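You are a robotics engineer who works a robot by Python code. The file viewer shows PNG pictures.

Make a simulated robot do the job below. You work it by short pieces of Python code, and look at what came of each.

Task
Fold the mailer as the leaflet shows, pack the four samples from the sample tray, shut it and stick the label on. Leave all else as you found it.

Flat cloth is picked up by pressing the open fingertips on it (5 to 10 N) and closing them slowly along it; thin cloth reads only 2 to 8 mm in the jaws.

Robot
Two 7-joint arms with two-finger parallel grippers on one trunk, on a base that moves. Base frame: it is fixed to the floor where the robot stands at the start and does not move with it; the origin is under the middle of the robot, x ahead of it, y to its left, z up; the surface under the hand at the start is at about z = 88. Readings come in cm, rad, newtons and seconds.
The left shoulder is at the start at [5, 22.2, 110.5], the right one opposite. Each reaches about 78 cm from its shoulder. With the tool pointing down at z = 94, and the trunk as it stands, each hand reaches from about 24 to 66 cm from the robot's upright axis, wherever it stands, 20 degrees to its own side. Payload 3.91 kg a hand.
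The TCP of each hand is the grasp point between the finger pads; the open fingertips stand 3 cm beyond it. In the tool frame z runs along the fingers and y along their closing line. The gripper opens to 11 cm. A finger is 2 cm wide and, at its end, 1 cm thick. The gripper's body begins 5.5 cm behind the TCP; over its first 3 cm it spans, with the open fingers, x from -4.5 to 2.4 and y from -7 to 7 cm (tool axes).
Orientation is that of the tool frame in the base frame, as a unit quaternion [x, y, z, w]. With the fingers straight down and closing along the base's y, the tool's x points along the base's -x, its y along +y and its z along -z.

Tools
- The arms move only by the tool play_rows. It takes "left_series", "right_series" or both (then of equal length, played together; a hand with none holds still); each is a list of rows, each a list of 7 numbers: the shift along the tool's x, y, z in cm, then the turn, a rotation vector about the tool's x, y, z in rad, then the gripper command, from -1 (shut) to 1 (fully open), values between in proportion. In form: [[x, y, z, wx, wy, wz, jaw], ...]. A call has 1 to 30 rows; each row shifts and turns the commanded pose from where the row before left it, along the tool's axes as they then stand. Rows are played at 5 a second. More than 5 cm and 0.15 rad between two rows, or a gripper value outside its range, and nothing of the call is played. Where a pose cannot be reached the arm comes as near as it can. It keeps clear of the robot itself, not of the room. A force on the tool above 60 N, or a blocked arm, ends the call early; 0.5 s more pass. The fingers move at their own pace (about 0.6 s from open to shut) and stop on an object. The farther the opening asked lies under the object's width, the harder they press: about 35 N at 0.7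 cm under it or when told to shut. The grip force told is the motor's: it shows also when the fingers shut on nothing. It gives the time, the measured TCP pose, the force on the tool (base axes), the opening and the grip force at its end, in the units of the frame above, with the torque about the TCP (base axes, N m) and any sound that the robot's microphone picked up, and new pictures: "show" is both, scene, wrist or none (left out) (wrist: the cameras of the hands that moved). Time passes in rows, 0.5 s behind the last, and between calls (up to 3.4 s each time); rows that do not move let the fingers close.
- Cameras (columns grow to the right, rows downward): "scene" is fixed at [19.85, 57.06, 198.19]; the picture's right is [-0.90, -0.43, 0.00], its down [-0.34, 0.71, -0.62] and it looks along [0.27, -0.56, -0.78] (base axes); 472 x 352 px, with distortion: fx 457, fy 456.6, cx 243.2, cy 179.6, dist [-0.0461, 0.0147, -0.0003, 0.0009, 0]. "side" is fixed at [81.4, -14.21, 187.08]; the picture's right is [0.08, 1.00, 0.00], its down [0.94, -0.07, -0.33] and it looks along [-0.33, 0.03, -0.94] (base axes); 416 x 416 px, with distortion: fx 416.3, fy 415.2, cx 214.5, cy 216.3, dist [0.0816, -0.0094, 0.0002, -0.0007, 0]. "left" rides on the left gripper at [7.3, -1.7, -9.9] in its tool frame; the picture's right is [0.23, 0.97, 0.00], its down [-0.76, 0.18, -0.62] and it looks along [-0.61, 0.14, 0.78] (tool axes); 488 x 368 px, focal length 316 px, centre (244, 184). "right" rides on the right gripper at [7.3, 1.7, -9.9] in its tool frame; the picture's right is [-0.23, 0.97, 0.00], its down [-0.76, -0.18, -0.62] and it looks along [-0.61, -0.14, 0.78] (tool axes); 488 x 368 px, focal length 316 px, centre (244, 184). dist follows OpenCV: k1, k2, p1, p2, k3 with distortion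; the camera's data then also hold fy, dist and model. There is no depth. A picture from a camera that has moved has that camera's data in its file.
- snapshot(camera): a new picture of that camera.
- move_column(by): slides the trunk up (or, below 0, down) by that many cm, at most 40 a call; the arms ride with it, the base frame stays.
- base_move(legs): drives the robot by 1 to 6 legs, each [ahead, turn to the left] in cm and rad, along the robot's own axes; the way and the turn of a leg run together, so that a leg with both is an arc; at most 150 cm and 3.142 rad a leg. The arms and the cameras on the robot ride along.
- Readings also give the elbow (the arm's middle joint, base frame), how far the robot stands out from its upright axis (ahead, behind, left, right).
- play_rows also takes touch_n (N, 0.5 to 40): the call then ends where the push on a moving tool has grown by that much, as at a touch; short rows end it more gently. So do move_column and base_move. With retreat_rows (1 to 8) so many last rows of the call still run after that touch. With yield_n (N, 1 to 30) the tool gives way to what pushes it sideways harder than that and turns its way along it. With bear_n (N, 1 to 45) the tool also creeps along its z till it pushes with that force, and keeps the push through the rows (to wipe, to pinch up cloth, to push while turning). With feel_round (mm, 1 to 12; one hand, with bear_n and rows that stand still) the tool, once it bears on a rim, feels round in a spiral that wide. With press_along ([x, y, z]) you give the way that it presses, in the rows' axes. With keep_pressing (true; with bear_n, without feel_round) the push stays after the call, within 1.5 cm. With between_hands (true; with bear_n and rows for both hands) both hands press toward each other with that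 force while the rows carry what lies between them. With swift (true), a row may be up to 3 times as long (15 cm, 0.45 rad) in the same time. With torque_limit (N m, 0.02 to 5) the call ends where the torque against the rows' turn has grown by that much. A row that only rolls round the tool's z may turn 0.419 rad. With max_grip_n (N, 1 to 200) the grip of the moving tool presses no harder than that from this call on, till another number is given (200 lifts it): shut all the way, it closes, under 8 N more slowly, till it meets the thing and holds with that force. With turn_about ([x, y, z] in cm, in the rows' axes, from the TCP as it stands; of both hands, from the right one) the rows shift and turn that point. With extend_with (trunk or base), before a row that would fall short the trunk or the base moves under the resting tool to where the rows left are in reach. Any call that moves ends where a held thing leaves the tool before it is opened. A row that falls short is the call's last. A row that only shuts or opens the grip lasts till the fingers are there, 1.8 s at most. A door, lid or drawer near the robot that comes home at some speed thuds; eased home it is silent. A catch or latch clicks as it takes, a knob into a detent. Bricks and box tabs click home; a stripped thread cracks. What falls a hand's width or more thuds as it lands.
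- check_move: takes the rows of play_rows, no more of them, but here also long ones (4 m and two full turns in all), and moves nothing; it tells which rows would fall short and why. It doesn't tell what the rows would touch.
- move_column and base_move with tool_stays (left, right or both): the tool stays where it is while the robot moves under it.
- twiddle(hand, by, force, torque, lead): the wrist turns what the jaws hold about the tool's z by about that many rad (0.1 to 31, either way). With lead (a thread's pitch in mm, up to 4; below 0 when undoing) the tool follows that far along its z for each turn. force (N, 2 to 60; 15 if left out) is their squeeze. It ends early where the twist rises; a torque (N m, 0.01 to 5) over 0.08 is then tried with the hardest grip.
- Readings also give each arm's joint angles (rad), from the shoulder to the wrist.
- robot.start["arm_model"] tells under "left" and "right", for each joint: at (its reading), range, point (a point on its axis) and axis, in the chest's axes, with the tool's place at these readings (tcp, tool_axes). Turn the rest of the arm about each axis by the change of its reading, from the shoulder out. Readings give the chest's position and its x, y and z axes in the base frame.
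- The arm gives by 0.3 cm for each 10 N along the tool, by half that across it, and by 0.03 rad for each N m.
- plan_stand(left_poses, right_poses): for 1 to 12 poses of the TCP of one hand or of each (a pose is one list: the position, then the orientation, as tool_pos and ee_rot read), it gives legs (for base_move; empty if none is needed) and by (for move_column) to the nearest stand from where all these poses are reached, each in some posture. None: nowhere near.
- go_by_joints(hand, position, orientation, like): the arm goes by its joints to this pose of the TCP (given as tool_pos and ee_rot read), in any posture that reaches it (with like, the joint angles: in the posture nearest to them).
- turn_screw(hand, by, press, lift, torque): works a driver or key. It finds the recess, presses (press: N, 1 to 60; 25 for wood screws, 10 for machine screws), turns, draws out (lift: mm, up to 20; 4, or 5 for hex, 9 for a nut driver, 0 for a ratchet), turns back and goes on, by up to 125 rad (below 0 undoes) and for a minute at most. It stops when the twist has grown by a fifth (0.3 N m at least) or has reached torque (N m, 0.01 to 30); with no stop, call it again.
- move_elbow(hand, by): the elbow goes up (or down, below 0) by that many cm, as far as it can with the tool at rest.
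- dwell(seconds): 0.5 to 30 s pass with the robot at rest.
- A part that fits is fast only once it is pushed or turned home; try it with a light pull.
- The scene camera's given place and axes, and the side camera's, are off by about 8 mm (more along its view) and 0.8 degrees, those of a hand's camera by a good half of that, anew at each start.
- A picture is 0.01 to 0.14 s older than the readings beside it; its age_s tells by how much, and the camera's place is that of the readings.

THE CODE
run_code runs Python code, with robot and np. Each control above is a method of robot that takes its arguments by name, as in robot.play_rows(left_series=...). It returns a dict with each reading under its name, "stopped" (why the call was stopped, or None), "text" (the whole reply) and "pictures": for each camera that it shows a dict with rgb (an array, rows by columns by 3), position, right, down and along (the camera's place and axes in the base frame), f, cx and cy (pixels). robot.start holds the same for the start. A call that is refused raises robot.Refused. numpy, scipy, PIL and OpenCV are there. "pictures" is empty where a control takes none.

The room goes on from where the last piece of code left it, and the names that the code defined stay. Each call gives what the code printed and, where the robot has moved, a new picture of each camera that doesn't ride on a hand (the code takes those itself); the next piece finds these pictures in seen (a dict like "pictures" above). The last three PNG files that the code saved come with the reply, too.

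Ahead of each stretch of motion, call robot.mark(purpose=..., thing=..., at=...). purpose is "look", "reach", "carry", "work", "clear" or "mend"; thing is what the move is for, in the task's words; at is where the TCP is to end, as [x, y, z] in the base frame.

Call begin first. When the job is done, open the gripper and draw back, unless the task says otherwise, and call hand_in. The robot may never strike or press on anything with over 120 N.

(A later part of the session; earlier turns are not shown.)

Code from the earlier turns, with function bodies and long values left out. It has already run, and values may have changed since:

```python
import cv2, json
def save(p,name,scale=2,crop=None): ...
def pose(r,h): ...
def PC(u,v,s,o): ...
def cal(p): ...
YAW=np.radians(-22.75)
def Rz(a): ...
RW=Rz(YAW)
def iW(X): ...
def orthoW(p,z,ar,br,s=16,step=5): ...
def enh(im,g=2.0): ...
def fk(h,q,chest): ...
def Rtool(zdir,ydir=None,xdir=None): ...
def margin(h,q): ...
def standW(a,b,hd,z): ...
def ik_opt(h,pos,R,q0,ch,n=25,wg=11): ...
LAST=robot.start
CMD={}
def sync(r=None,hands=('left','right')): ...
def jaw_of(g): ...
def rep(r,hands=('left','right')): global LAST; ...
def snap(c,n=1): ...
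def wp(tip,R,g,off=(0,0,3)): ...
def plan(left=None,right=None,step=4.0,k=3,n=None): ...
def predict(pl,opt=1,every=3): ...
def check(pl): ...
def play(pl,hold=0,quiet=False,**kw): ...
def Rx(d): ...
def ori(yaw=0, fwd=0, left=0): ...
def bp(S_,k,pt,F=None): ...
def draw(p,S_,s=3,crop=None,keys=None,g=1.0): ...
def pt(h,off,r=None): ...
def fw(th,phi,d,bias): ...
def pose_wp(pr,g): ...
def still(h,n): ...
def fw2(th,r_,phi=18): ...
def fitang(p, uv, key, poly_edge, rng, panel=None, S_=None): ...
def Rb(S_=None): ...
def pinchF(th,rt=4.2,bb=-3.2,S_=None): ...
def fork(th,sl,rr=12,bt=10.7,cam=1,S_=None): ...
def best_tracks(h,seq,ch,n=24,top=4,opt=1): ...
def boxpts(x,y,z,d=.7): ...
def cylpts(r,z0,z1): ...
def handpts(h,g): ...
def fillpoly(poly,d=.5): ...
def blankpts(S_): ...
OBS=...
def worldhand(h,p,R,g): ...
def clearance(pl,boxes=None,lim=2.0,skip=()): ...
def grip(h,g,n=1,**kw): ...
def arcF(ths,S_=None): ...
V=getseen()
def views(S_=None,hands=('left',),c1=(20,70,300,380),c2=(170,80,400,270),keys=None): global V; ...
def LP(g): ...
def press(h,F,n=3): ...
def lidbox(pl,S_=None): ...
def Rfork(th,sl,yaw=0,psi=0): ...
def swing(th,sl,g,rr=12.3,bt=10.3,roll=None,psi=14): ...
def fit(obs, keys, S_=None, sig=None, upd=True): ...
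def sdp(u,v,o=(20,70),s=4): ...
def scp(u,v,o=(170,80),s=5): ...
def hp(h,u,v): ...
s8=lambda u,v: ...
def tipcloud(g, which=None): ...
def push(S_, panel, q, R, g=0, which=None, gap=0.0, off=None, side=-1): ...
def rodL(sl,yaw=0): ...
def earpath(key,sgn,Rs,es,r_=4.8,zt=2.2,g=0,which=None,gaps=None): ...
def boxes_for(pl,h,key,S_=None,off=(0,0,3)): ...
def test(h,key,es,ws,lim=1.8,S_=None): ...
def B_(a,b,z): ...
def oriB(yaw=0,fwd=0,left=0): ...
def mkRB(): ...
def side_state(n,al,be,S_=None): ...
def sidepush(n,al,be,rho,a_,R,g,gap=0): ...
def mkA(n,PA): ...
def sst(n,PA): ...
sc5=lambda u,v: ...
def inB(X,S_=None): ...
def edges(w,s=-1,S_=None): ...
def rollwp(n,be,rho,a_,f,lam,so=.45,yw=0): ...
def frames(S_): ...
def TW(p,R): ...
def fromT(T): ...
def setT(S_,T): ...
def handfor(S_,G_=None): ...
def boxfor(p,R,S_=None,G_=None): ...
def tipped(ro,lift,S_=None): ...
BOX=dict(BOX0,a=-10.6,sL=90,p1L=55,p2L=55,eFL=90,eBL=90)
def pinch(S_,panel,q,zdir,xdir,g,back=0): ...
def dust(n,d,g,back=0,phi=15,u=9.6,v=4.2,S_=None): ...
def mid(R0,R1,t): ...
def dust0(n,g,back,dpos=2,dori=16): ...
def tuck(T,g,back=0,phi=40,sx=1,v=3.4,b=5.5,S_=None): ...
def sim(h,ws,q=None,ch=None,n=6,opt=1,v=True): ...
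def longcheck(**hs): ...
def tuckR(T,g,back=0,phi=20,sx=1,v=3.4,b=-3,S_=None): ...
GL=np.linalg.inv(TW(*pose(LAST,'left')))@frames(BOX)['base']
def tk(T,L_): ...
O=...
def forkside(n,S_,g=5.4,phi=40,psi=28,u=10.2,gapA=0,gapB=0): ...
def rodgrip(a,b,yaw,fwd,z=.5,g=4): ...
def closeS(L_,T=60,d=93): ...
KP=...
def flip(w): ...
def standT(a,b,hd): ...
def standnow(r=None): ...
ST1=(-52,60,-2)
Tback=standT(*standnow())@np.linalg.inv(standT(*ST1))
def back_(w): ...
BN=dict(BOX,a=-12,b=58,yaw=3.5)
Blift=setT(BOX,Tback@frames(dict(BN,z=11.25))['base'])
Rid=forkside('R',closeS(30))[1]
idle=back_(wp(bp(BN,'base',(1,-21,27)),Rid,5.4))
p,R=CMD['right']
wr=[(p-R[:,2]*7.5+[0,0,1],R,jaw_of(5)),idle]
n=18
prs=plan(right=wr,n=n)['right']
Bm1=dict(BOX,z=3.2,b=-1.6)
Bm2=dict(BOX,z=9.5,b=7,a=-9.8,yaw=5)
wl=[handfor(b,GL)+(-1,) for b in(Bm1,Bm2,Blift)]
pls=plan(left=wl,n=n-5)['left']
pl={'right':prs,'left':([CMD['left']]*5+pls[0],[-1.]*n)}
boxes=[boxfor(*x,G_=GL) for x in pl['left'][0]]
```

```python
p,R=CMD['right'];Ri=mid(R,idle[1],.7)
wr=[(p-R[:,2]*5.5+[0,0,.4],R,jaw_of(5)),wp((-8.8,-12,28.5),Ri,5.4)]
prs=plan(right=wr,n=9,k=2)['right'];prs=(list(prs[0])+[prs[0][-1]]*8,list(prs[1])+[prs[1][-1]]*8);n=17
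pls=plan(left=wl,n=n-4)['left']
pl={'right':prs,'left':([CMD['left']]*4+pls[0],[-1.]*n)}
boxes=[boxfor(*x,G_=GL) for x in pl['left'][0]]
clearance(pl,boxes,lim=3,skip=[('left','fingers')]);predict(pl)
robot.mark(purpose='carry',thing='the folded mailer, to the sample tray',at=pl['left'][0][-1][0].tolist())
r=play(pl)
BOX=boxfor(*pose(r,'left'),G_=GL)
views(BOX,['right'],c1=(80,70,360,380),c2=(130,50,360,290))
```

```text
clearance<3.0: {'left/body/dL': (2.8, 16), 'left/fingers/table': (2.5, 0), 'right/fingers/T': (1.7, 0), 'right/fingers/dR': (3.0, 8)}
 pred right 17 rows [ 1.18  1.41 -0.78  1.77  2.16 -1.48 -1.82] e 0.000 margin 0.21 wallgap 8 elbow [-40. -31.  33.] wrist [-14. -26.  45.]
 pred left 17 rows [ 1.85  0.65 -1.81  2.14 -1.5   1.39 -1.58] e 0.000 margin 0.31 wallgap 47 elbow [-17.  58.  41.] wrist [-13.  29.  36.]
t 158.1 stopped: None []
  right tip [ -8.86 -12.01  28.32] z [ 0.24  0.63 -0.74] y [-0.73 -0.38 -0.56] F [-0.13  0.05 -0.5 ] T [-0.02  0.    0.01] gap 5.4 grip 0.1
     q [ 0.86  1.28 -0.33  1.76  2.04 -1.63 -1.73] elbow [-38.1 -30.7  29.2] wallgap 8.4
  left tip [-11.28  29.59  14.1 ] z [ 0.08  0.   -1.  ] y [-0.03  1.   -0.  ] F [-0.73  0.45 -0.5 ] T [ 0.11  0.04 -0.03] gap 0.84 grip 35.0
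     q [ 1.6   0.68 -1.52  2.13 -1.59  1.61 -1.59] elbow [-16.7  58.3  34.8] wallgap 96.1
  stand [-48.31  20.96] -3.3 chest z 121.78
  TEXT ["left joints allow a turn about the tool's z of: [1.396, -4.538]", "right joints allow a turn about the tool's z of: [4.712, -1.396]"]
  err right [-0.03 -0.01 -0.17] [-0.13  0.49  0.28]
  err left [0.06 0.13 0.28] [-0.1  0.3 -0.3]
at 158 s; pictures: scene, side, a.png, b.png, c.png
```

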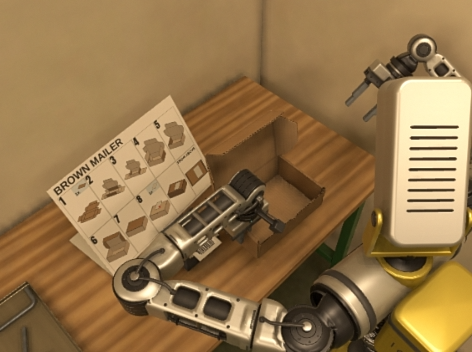

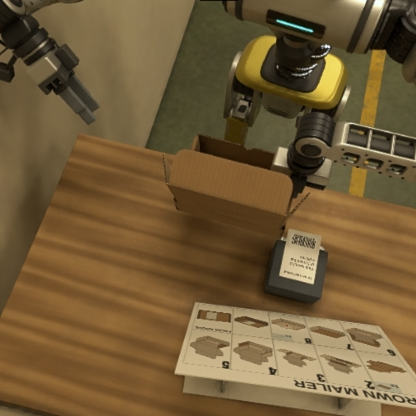

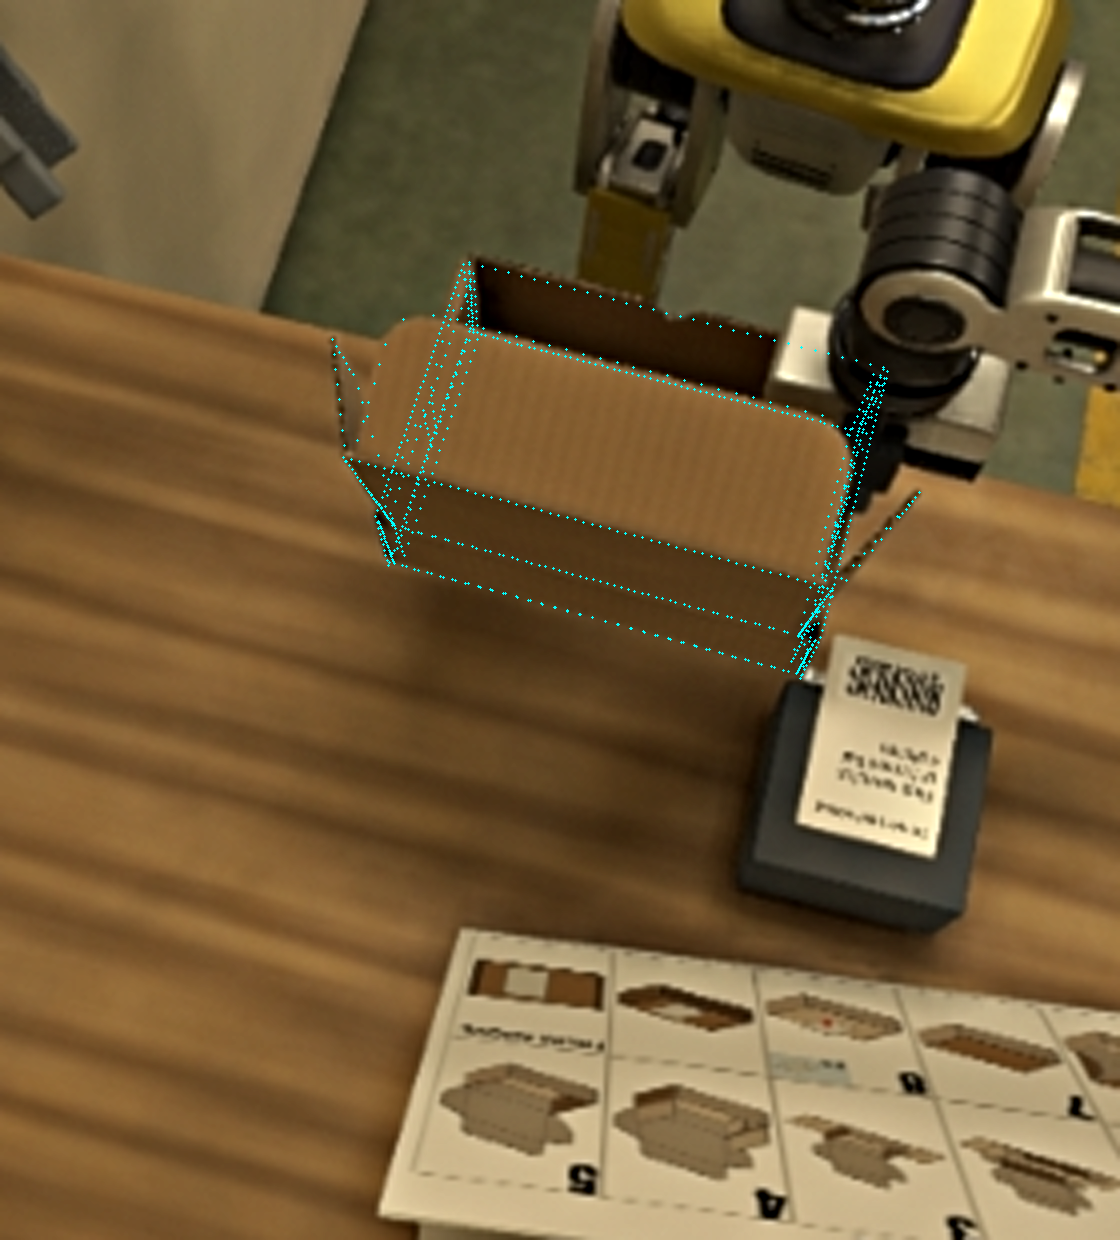

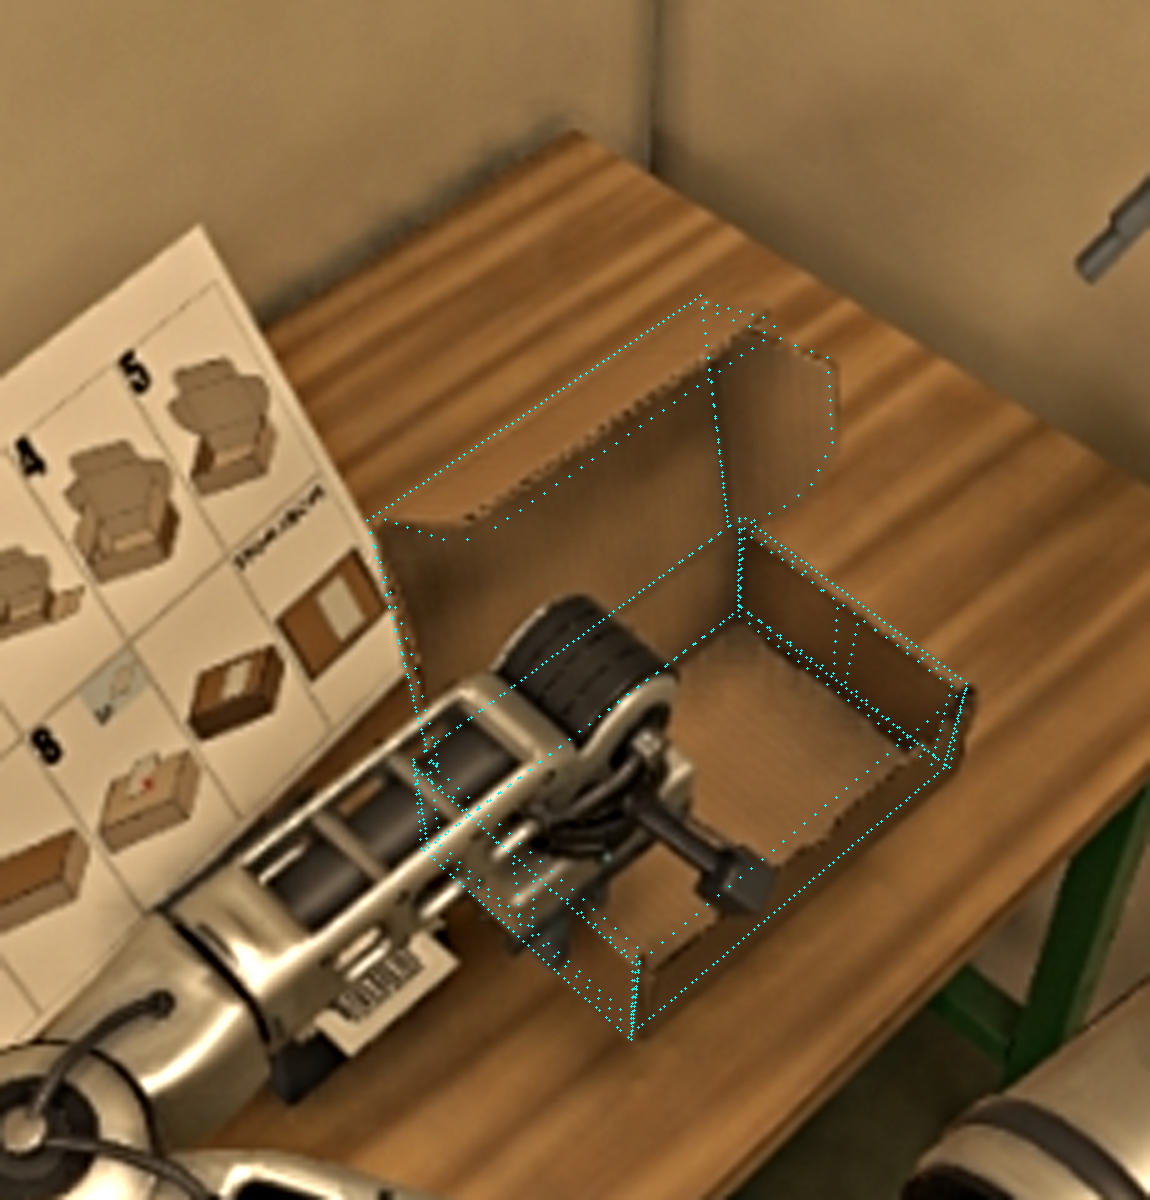

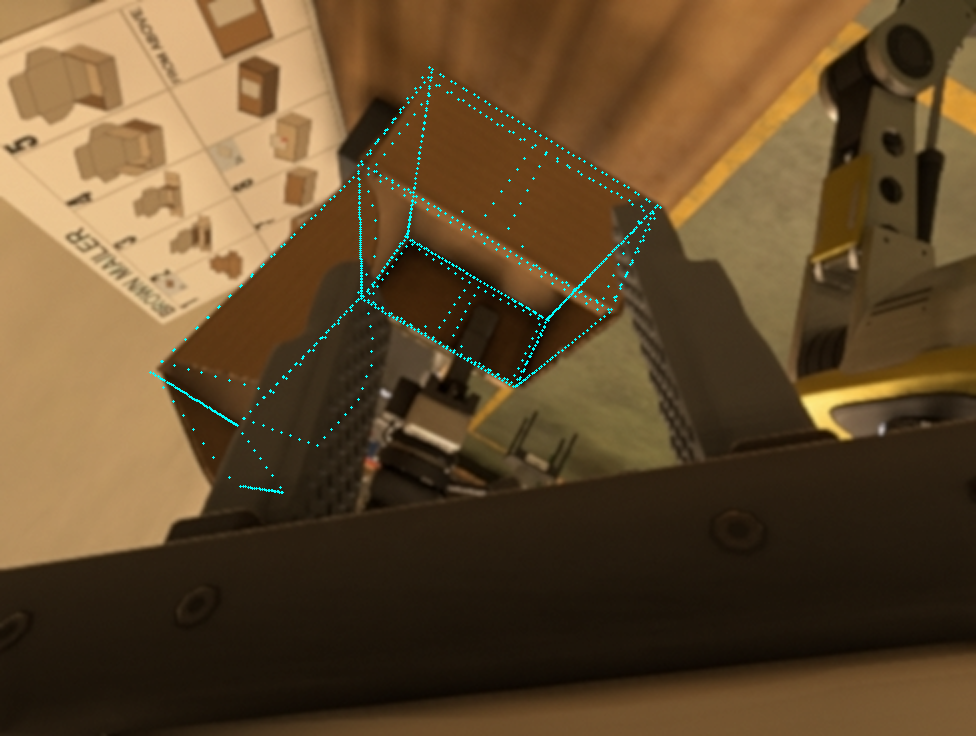

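```python
a0,b0,h0=standnow();th=np.degrees(np.arctan2(ST1[1]-b0,ST1[0]-a0));dist=np.hypot(ST1[1]-b0,ST1[0]-a0)
legs=[[0,float(np.radians(th-h0))],[float(dist),0],[0,float(np.radians(ST1[2]-th))]];print(legs)
robot.mark(purpose='carry',thing='the folded mailer, to the sample tray',at=handfor(dict(BN,z=11.25),GL)[0].tolist())
r=robot.base_move(legs=legs);rep(r);sync(r)
print([l for l in r['text'].split('\n') if not l.startswith(('left_','right_'))])
BOX=boxfor(*pose(r,'left'),G_=GL);print({k:round(float(BOX[k]),2) for k in('a','b','z','yaw','pitch','roll')})
views(BOX,['left','right'],c1=(176,130,416,400),c2=(40,150,270,352))
```

```text
[[0, 1.7218964823206278], [39.20892866290759, 0], [0, -1.6998654721892243]]
t 168.7 stopped: None []
  left tip [-14.36  67.42  14.05] z [ 0.07 -0.   -1.  ] y [-0.02  1.   -0.  ] F [-0.39  0.16 -1.1 ] T [ 0.1   0.07 -0.01] gap 0.84 grip 35.1
     q [ 1.6   0.67 -1.52  2.13 -1.59  1.61 -1.59] elbow [-18.8  96.   34.6] wallgap 134.0
  right tip [-12.34  25.86  28.32] z [ 0.25  0.63 -0.74] y [-0.74 -0.37 -0.57] F [ 0.36 -0.61  0.1 ] T [0.03 0.03 0.01] gap 5.4 grip 0.1
     q [ 0.86  1.28 -0.33  1.76  2.04 -1.63 -1.73] elbow [-42.    8.1  28.9] wallgap 47.4
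  stand [-51.5   59.32] -4.4 chest z 121.9
['time_s: 168.7', 'trunk travel left (down, up): [-46.0, 2.3]', 'robot x, y, heading: [20.57, 47.52, -0.474]', 'stands out: [45.2, 29.3, 45.1, 56.9]', 'chest position: [20.76, 47.33, 121.9]', 'chest axes: [[0.8903, -0.4553, 0.0001], [0.4553, 0.8903, 0.0002], [-0.0001, -0.0001, 1.0]]']
{'a': -11.6, 'b': 55.99, 'z': 11.55, 'yaw': 1.35, 'pitch': 0.4, 'roll': -0.2}
at 169 s; pictures: scene, side, a.png, b.png, c.png
```

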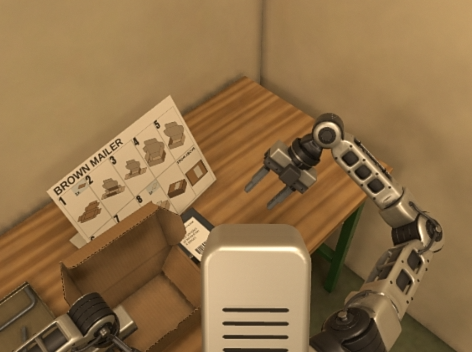

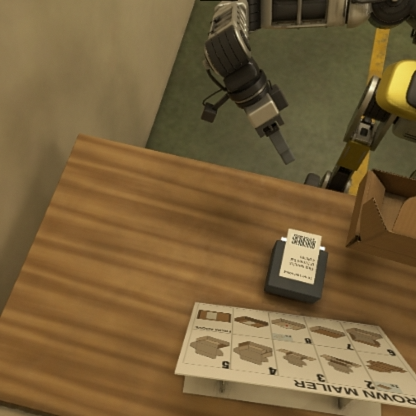

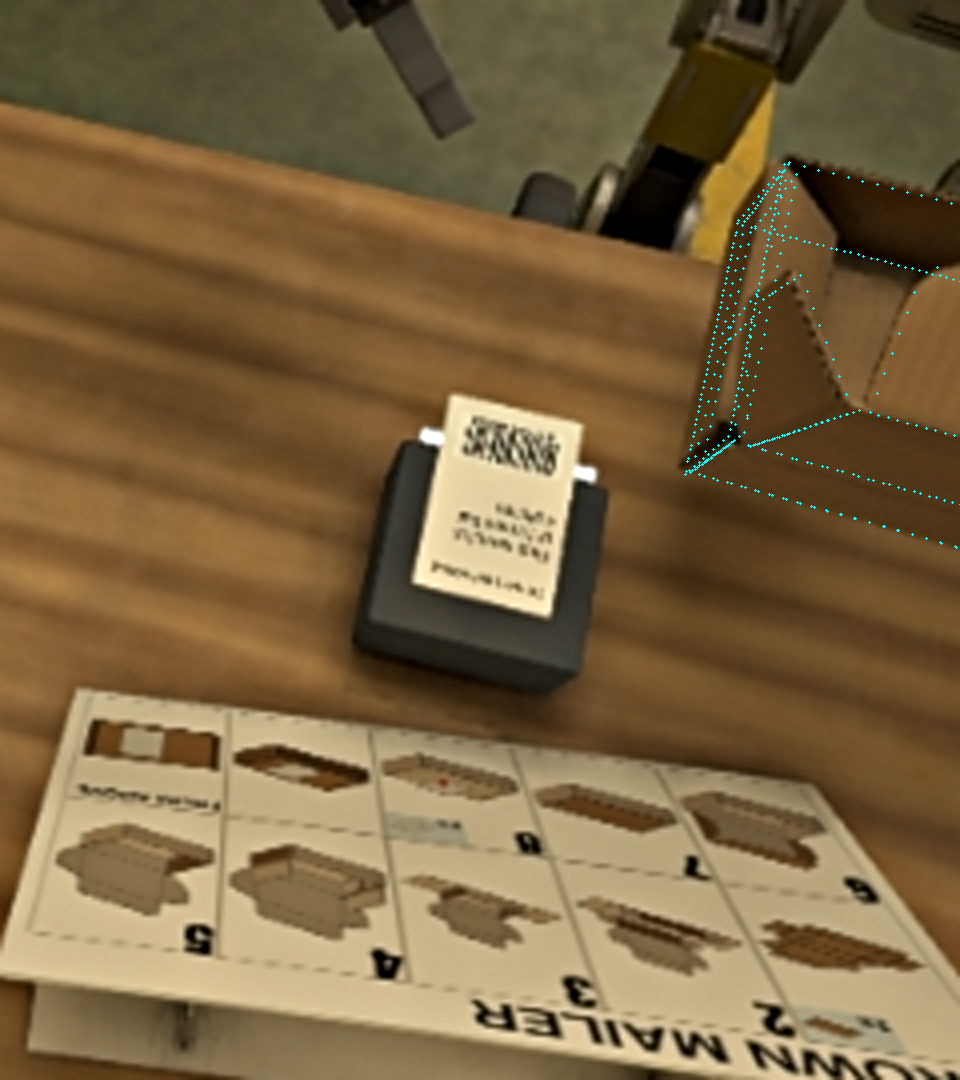

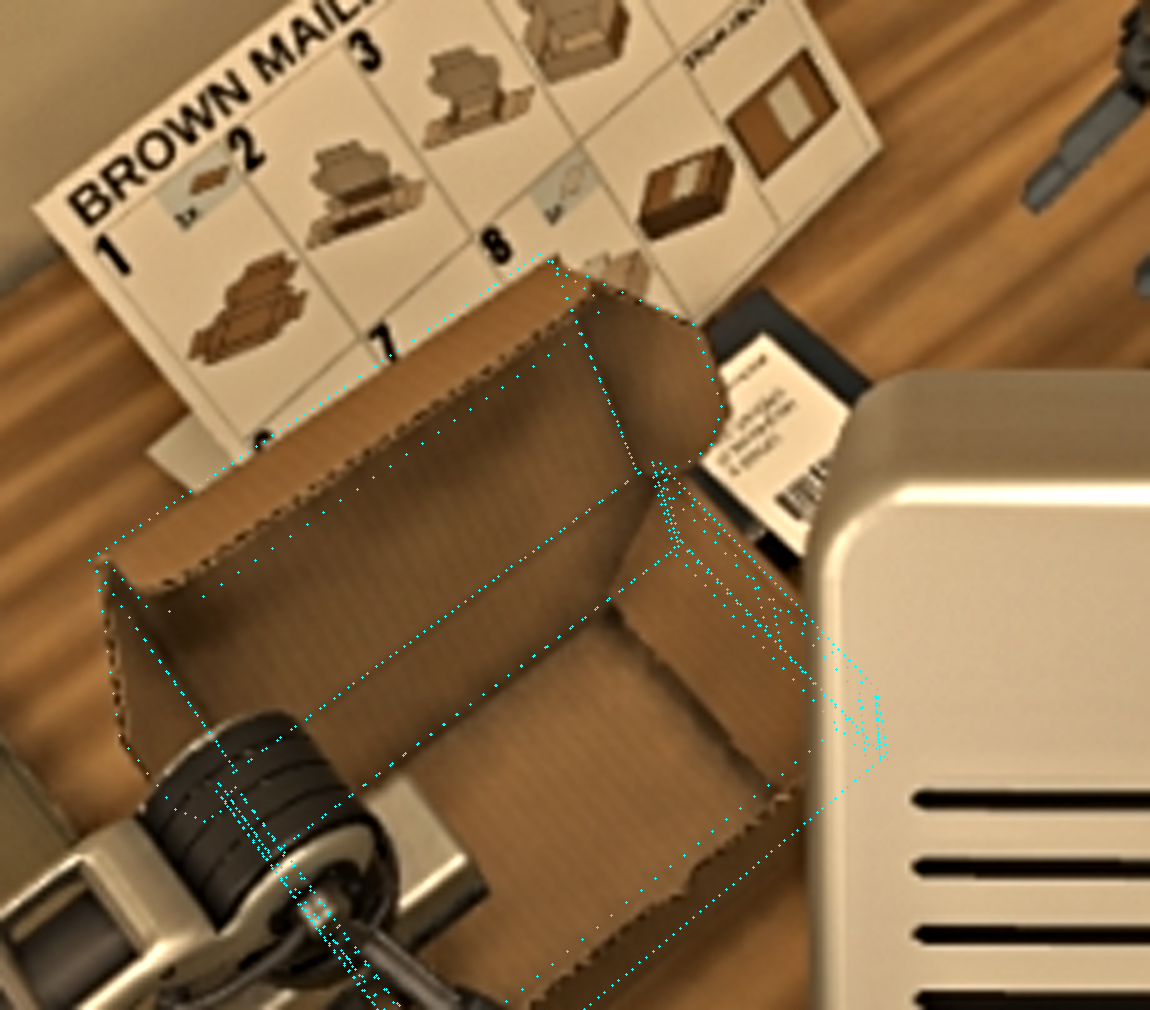

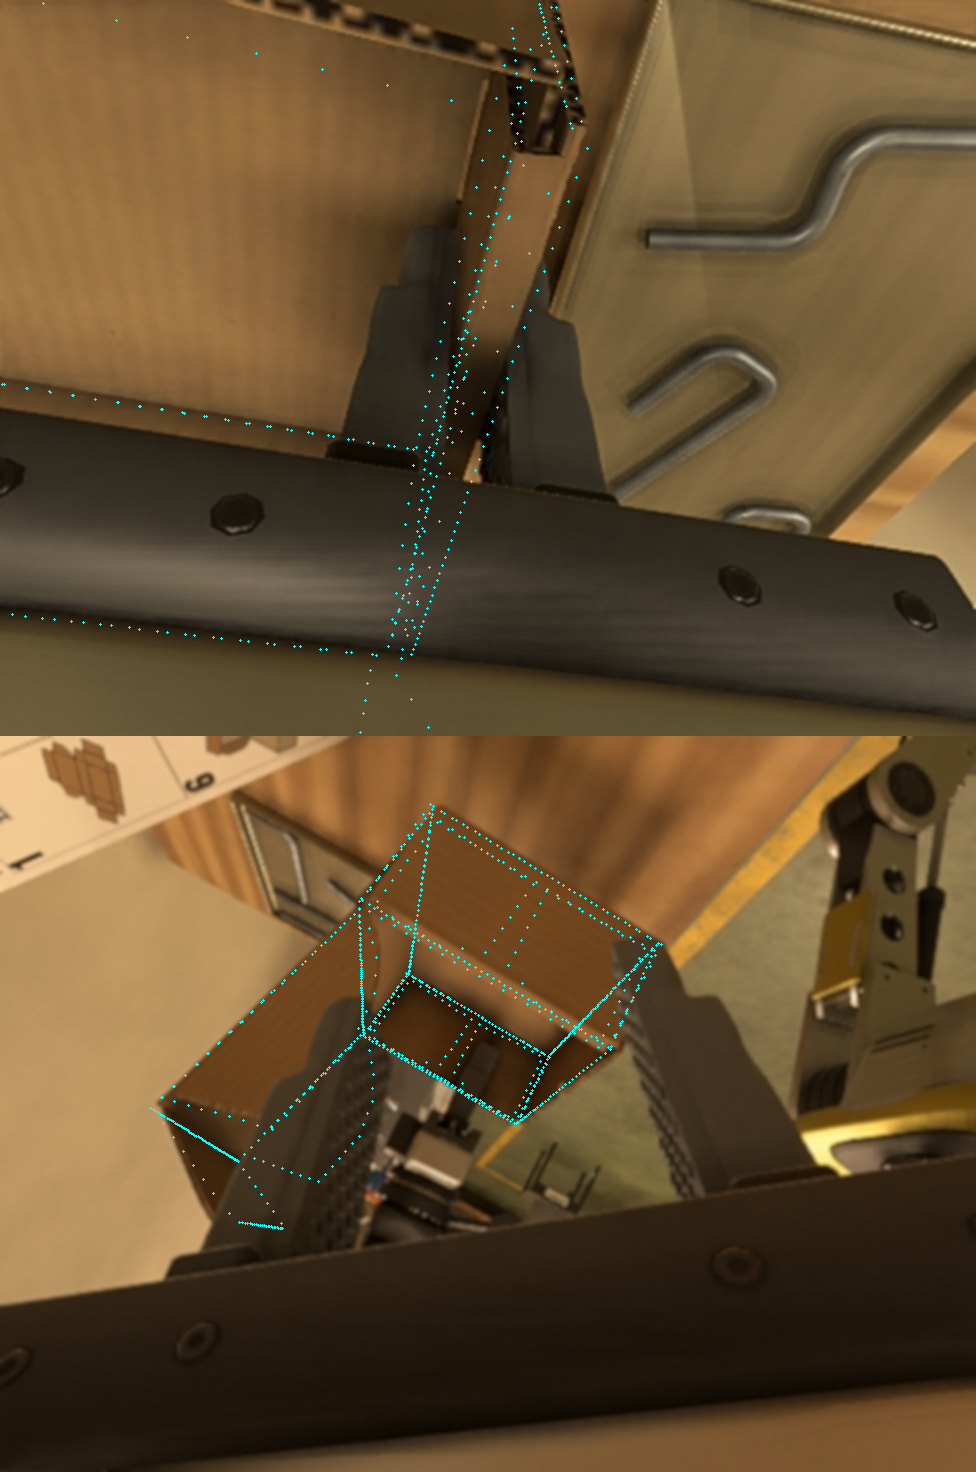

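```python
LT1=cal(snap('left',6));V['left']=LT1
save(orthoW(LT1,.9,(-28,22),(62,102),s=20),'a.png',1)
S2=dict(BOX,p1R=78,p2R=72)
sc_=lambda u,v: scp(u,v,(40,150))
O=[sc_(610,603)+('p2R',(7.05,-26.9)),sc_(700,708)+('p2R',[(7,-27.1),(-7,-27.1)]),sc_(250,545)+('T',[(36.7,-8),(36.7,8)]),sc_(500,362)+('T',[(36.7,-8),(36.7,8)]),sc_(103,559)+('L',(29.9,10.7)),sc_(552,258)+('L',(29.9,-10.7)),sc_(620,935)+('F',[(-14.85,-8),(-14.85,8)]),
   (V['side'],PC(835,245,4,(176,130)))+('p2R',(-7.05,-26.9))]
BOX.update(p1R=78,p2R=72);fit(O,['p2R','T','L','F'])
save(enh(cv2.resize(LT1['rgb'][0:130,210:330],None,fx=9,fy=9,interpolation=cv2.INTER_CUBIC),1.8),'b.png',1)
save(draw(V['scene'],BOX,5,(40,150,270,352),g=1.4),'c.png',1)
```

```text
fit {'p2R': 66.34, 'T': 65.26, 'L': -5.72, 'F': 80.08} res [-1.3 -1.9  0.4 -0.7  0.8 -1.8  1.5  0.2 -0.7 -0.  -0.1 -0.7]
at 169 s; pictures: a.png, b.png, c.png
```

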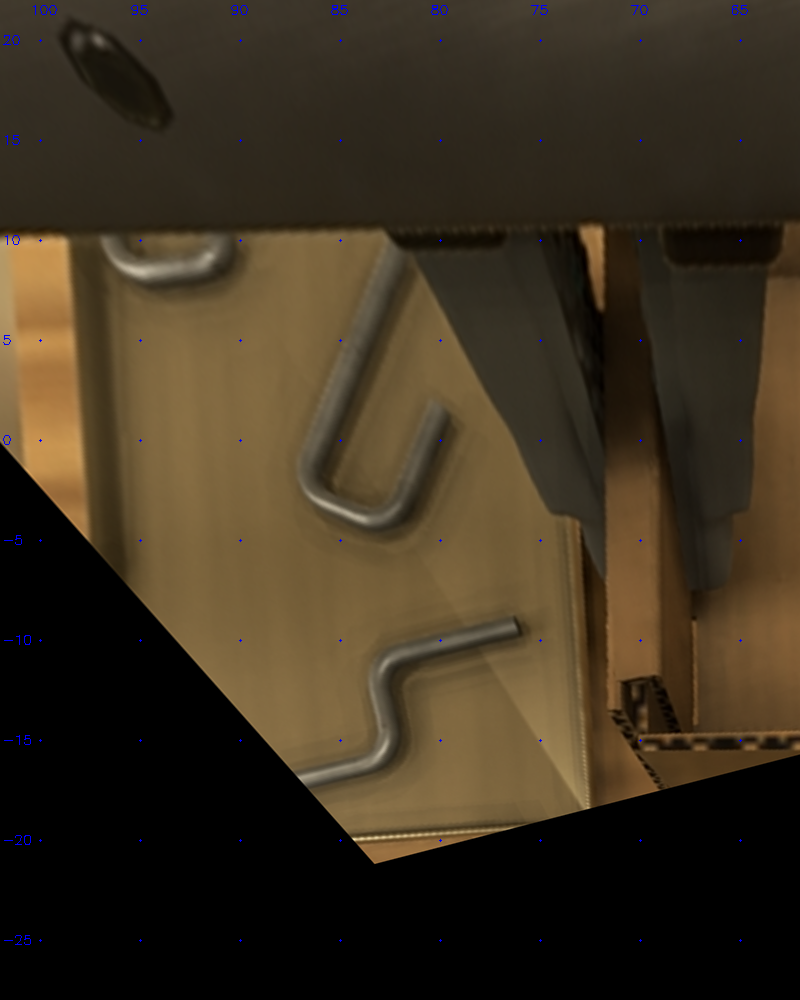

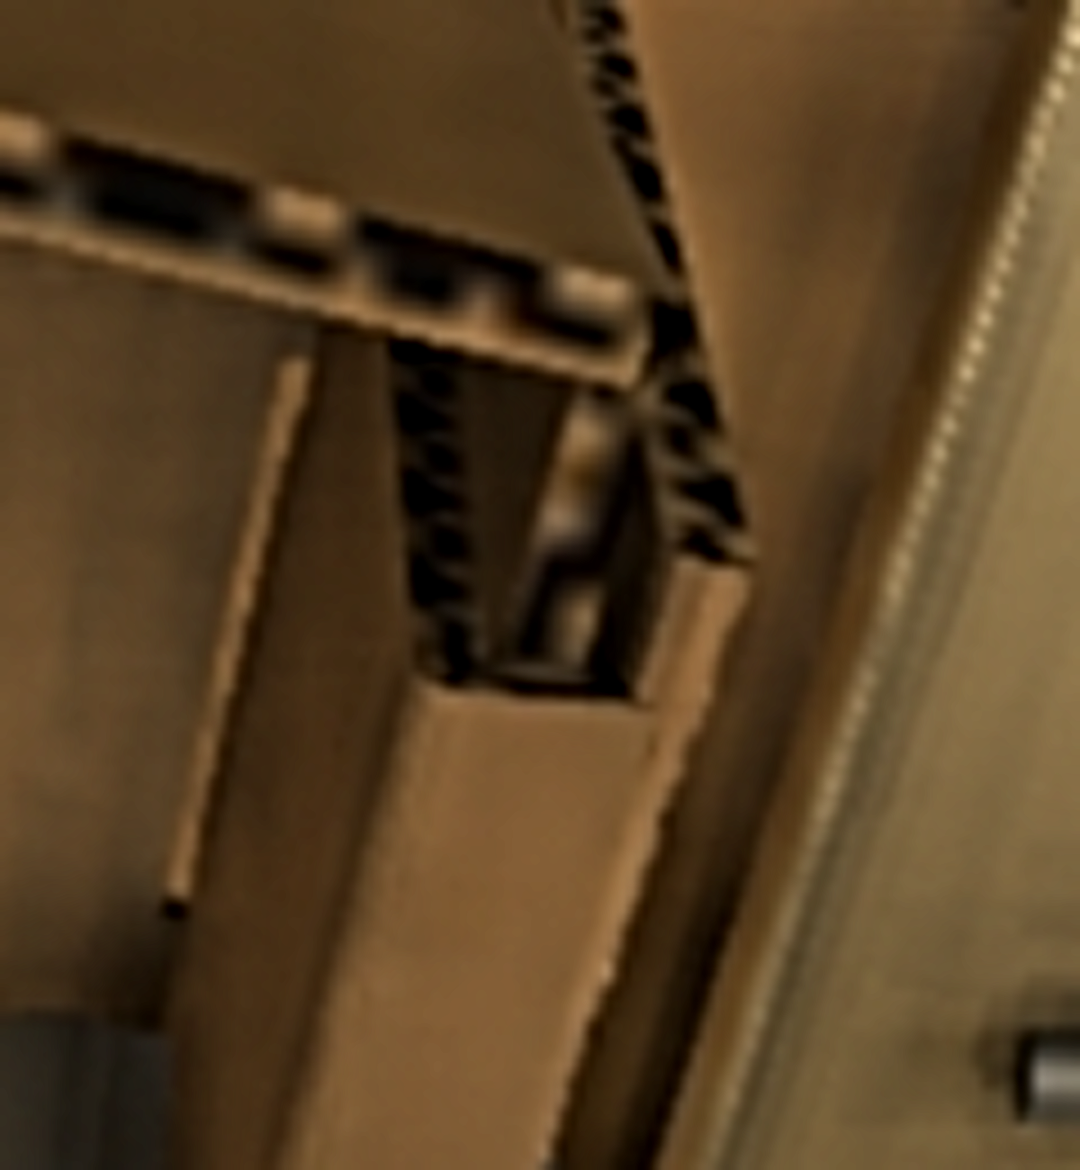

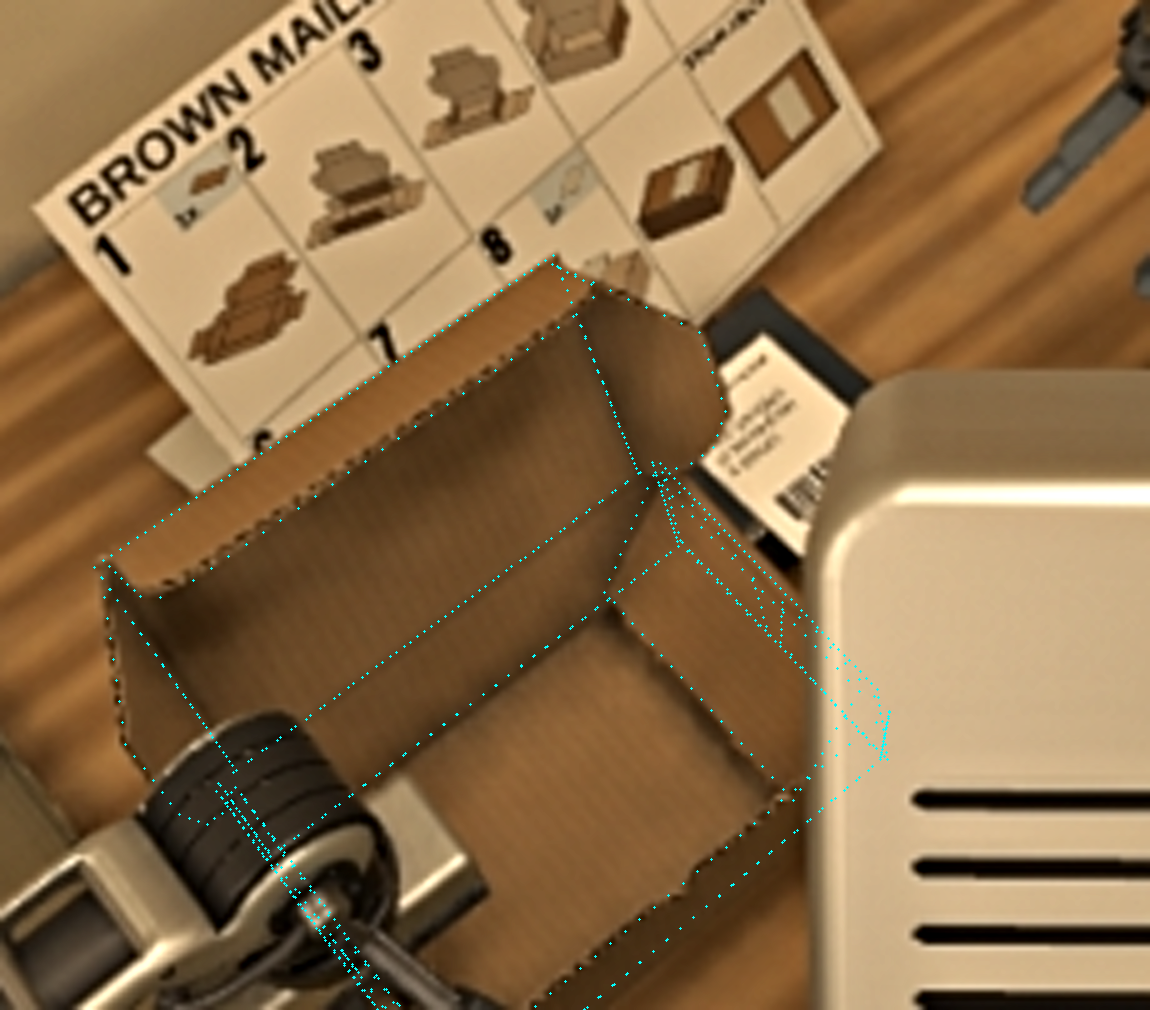

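```python
BOX.update(F=83.5,p1R=78,p2R=66,T=65,L=-5.7)
BN=setT(BOX,frames(dict(BOX,a=-12,b=57.3,yaw=3.5,z=.25,pitch=0,roll=0))['base']);Bair=dict(BOX)
wl=[handfor(dict(BN,z=5.5,b=57.1,yaw=3.1),GL)+(-1,),handfor(dict(BN,z=.2),GL)+(-1,)]
pls=plan(left=wl,n=10,k=3)['left']
BOX=dict(BN);R_=oriB(0,5,0);R0=CMD['right'][1]
wr=[wp((-15,34,21),mid(R0,R_,.5),6),wp(B_(-2.5,-10.2,12),mid(R0,R_,.96),6.8),wp(B_(-2.5,-9.2,7.5),R_,6.8),wp(B_(-2.5,-9.2,2.8),R_,6.8)]
pl=plan(right=wr,step=4);n=len(pl['right'][0])
pl['left']=(list(pls[0])+[pls[0][-1]]*(n-10),[-1.]*n)
boxes=[boxfor(*x,G_=GL) for x in pl['left'][0]]
clearance(pl,boxes,lim=2.5,skip=[('left','fingers')]);check(pl)
print(min(OBS['dispenser'].query(np.vstack(list(blankpts(b).values())))[0].min() for b in boxes[:11:2]))
```

```text
clearance<2.5: {'right/fingers/eFR': (1.1, 19), 'right/fingers/sR': (0.8, 17), 'right/fingers/p1R': (0.8, 17), 'right/fingers/eBR': (2.3, 19), 'right/fingers/p2R': (1.4, 19)}
 pred right 20 rows [ 1.38  0.57 -1.68  1.99  1.25 -1.42  1.32] e 0.000 margin 0.17 wallgap 47 elbow [-24.  20.  29.] wrist [-16.  48.  25.]
 pred left 20 rows [ 1.49  0.69 -1.82  2.14 -1.87  1.36 -1.51] e 0.000 margin 0.34 wallgap 99 elbow [-19.  96.  31.] wrist [-17.  68.  25.]
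every row is in reach
2.4464747617605673
at 169 s; pictures: scene, side
```

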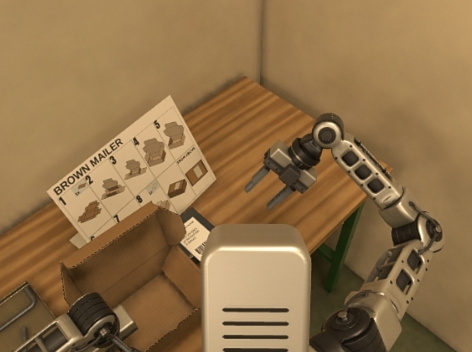

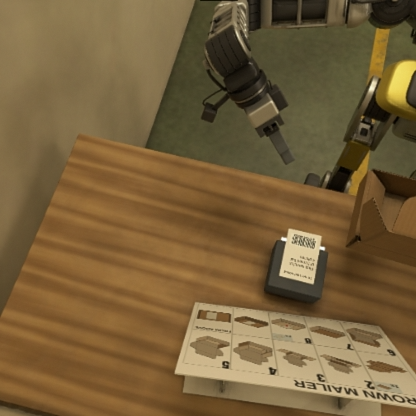

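```python
wr=[wp((-15,34,21),mid(R0,R_,.5),6.5),wp(B_(-2.5,-10.3,12),mid(R0,R_,.96),7.4),wp(B_(-2.5,-9.45,7.5),R_,7.4),wp(B_(-2.5,-9.35,3.0),R_,7.0)]
pl=plan(right=wr,n=n);pl['left']=(list(pls[0])+[pls[0][-1]]*(n-10),[-1.]*n)
robot.mark(purpose='carry',thing='the folded mailer, down beside the sample tray',at=wl[-1][0].tolist())
r=play(pl)
Bm=boxfor(*pose(r,'left'),G_=GL);print({k:round(float(Bm[k]),2) for k in('a','b','z','yaw','pitch','roll')})
C1=(176,130,416,400);C2=(40,150,270,352)
views(BOX,['left','right'],c1=C1,c2=C2)
```

```text
t 173.2 stopped: None []
  right tip [-13.97  47.74   2.93] z [ 0.08  0.   -1.  ] y [-0.06  1.   -0.  ] F [1.22 0.19 0.3 ] T [-0.02  0.    0.  ] gap 7.03 grip 0.0
     q [ 1.17  0.57 -1.4   2.    1.17 -1.64  1.24] elbow [-25.   20.3  23.1] wallgap 58.6
  left tip [-15.15  68.54   2.72] z [ 0.08  0.   -1.  ] y [-0.05  1.   -0.  ] F [-1.27 -0.86  2.8 ] T [ 0.13 -0.21  0.04] gap 0.84 grip 35.1
     q [ 1.41  0.71 -1.69  2.15 -1.88  1.45 -1.54] elbow [-19.7  97.1  28.5] wallgap 135.1
  stand [-51.5   59.32] -4.4 chest z 120.72
  TEXT ["left joints allow a turn about the tool's z of: [1.571, -4.712]", "right joints allow a turn about the tool's z of: [1.92, -4.363]"]
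  err right [-0.03 -0.06 -0.07] [-0.27  0.29  0.11]
  err left [ 0.05 -0.06 -0.05] [-0.16 -0.18 -0.17]
{'a': -11.97, 'b': 57.21, 'z': 0.17, 'yaw': 3.33, 'pitch': -0.17, 'roll': -0.17}
at 173 s; pictures: scene, side, a.png, b.png, c.png
```

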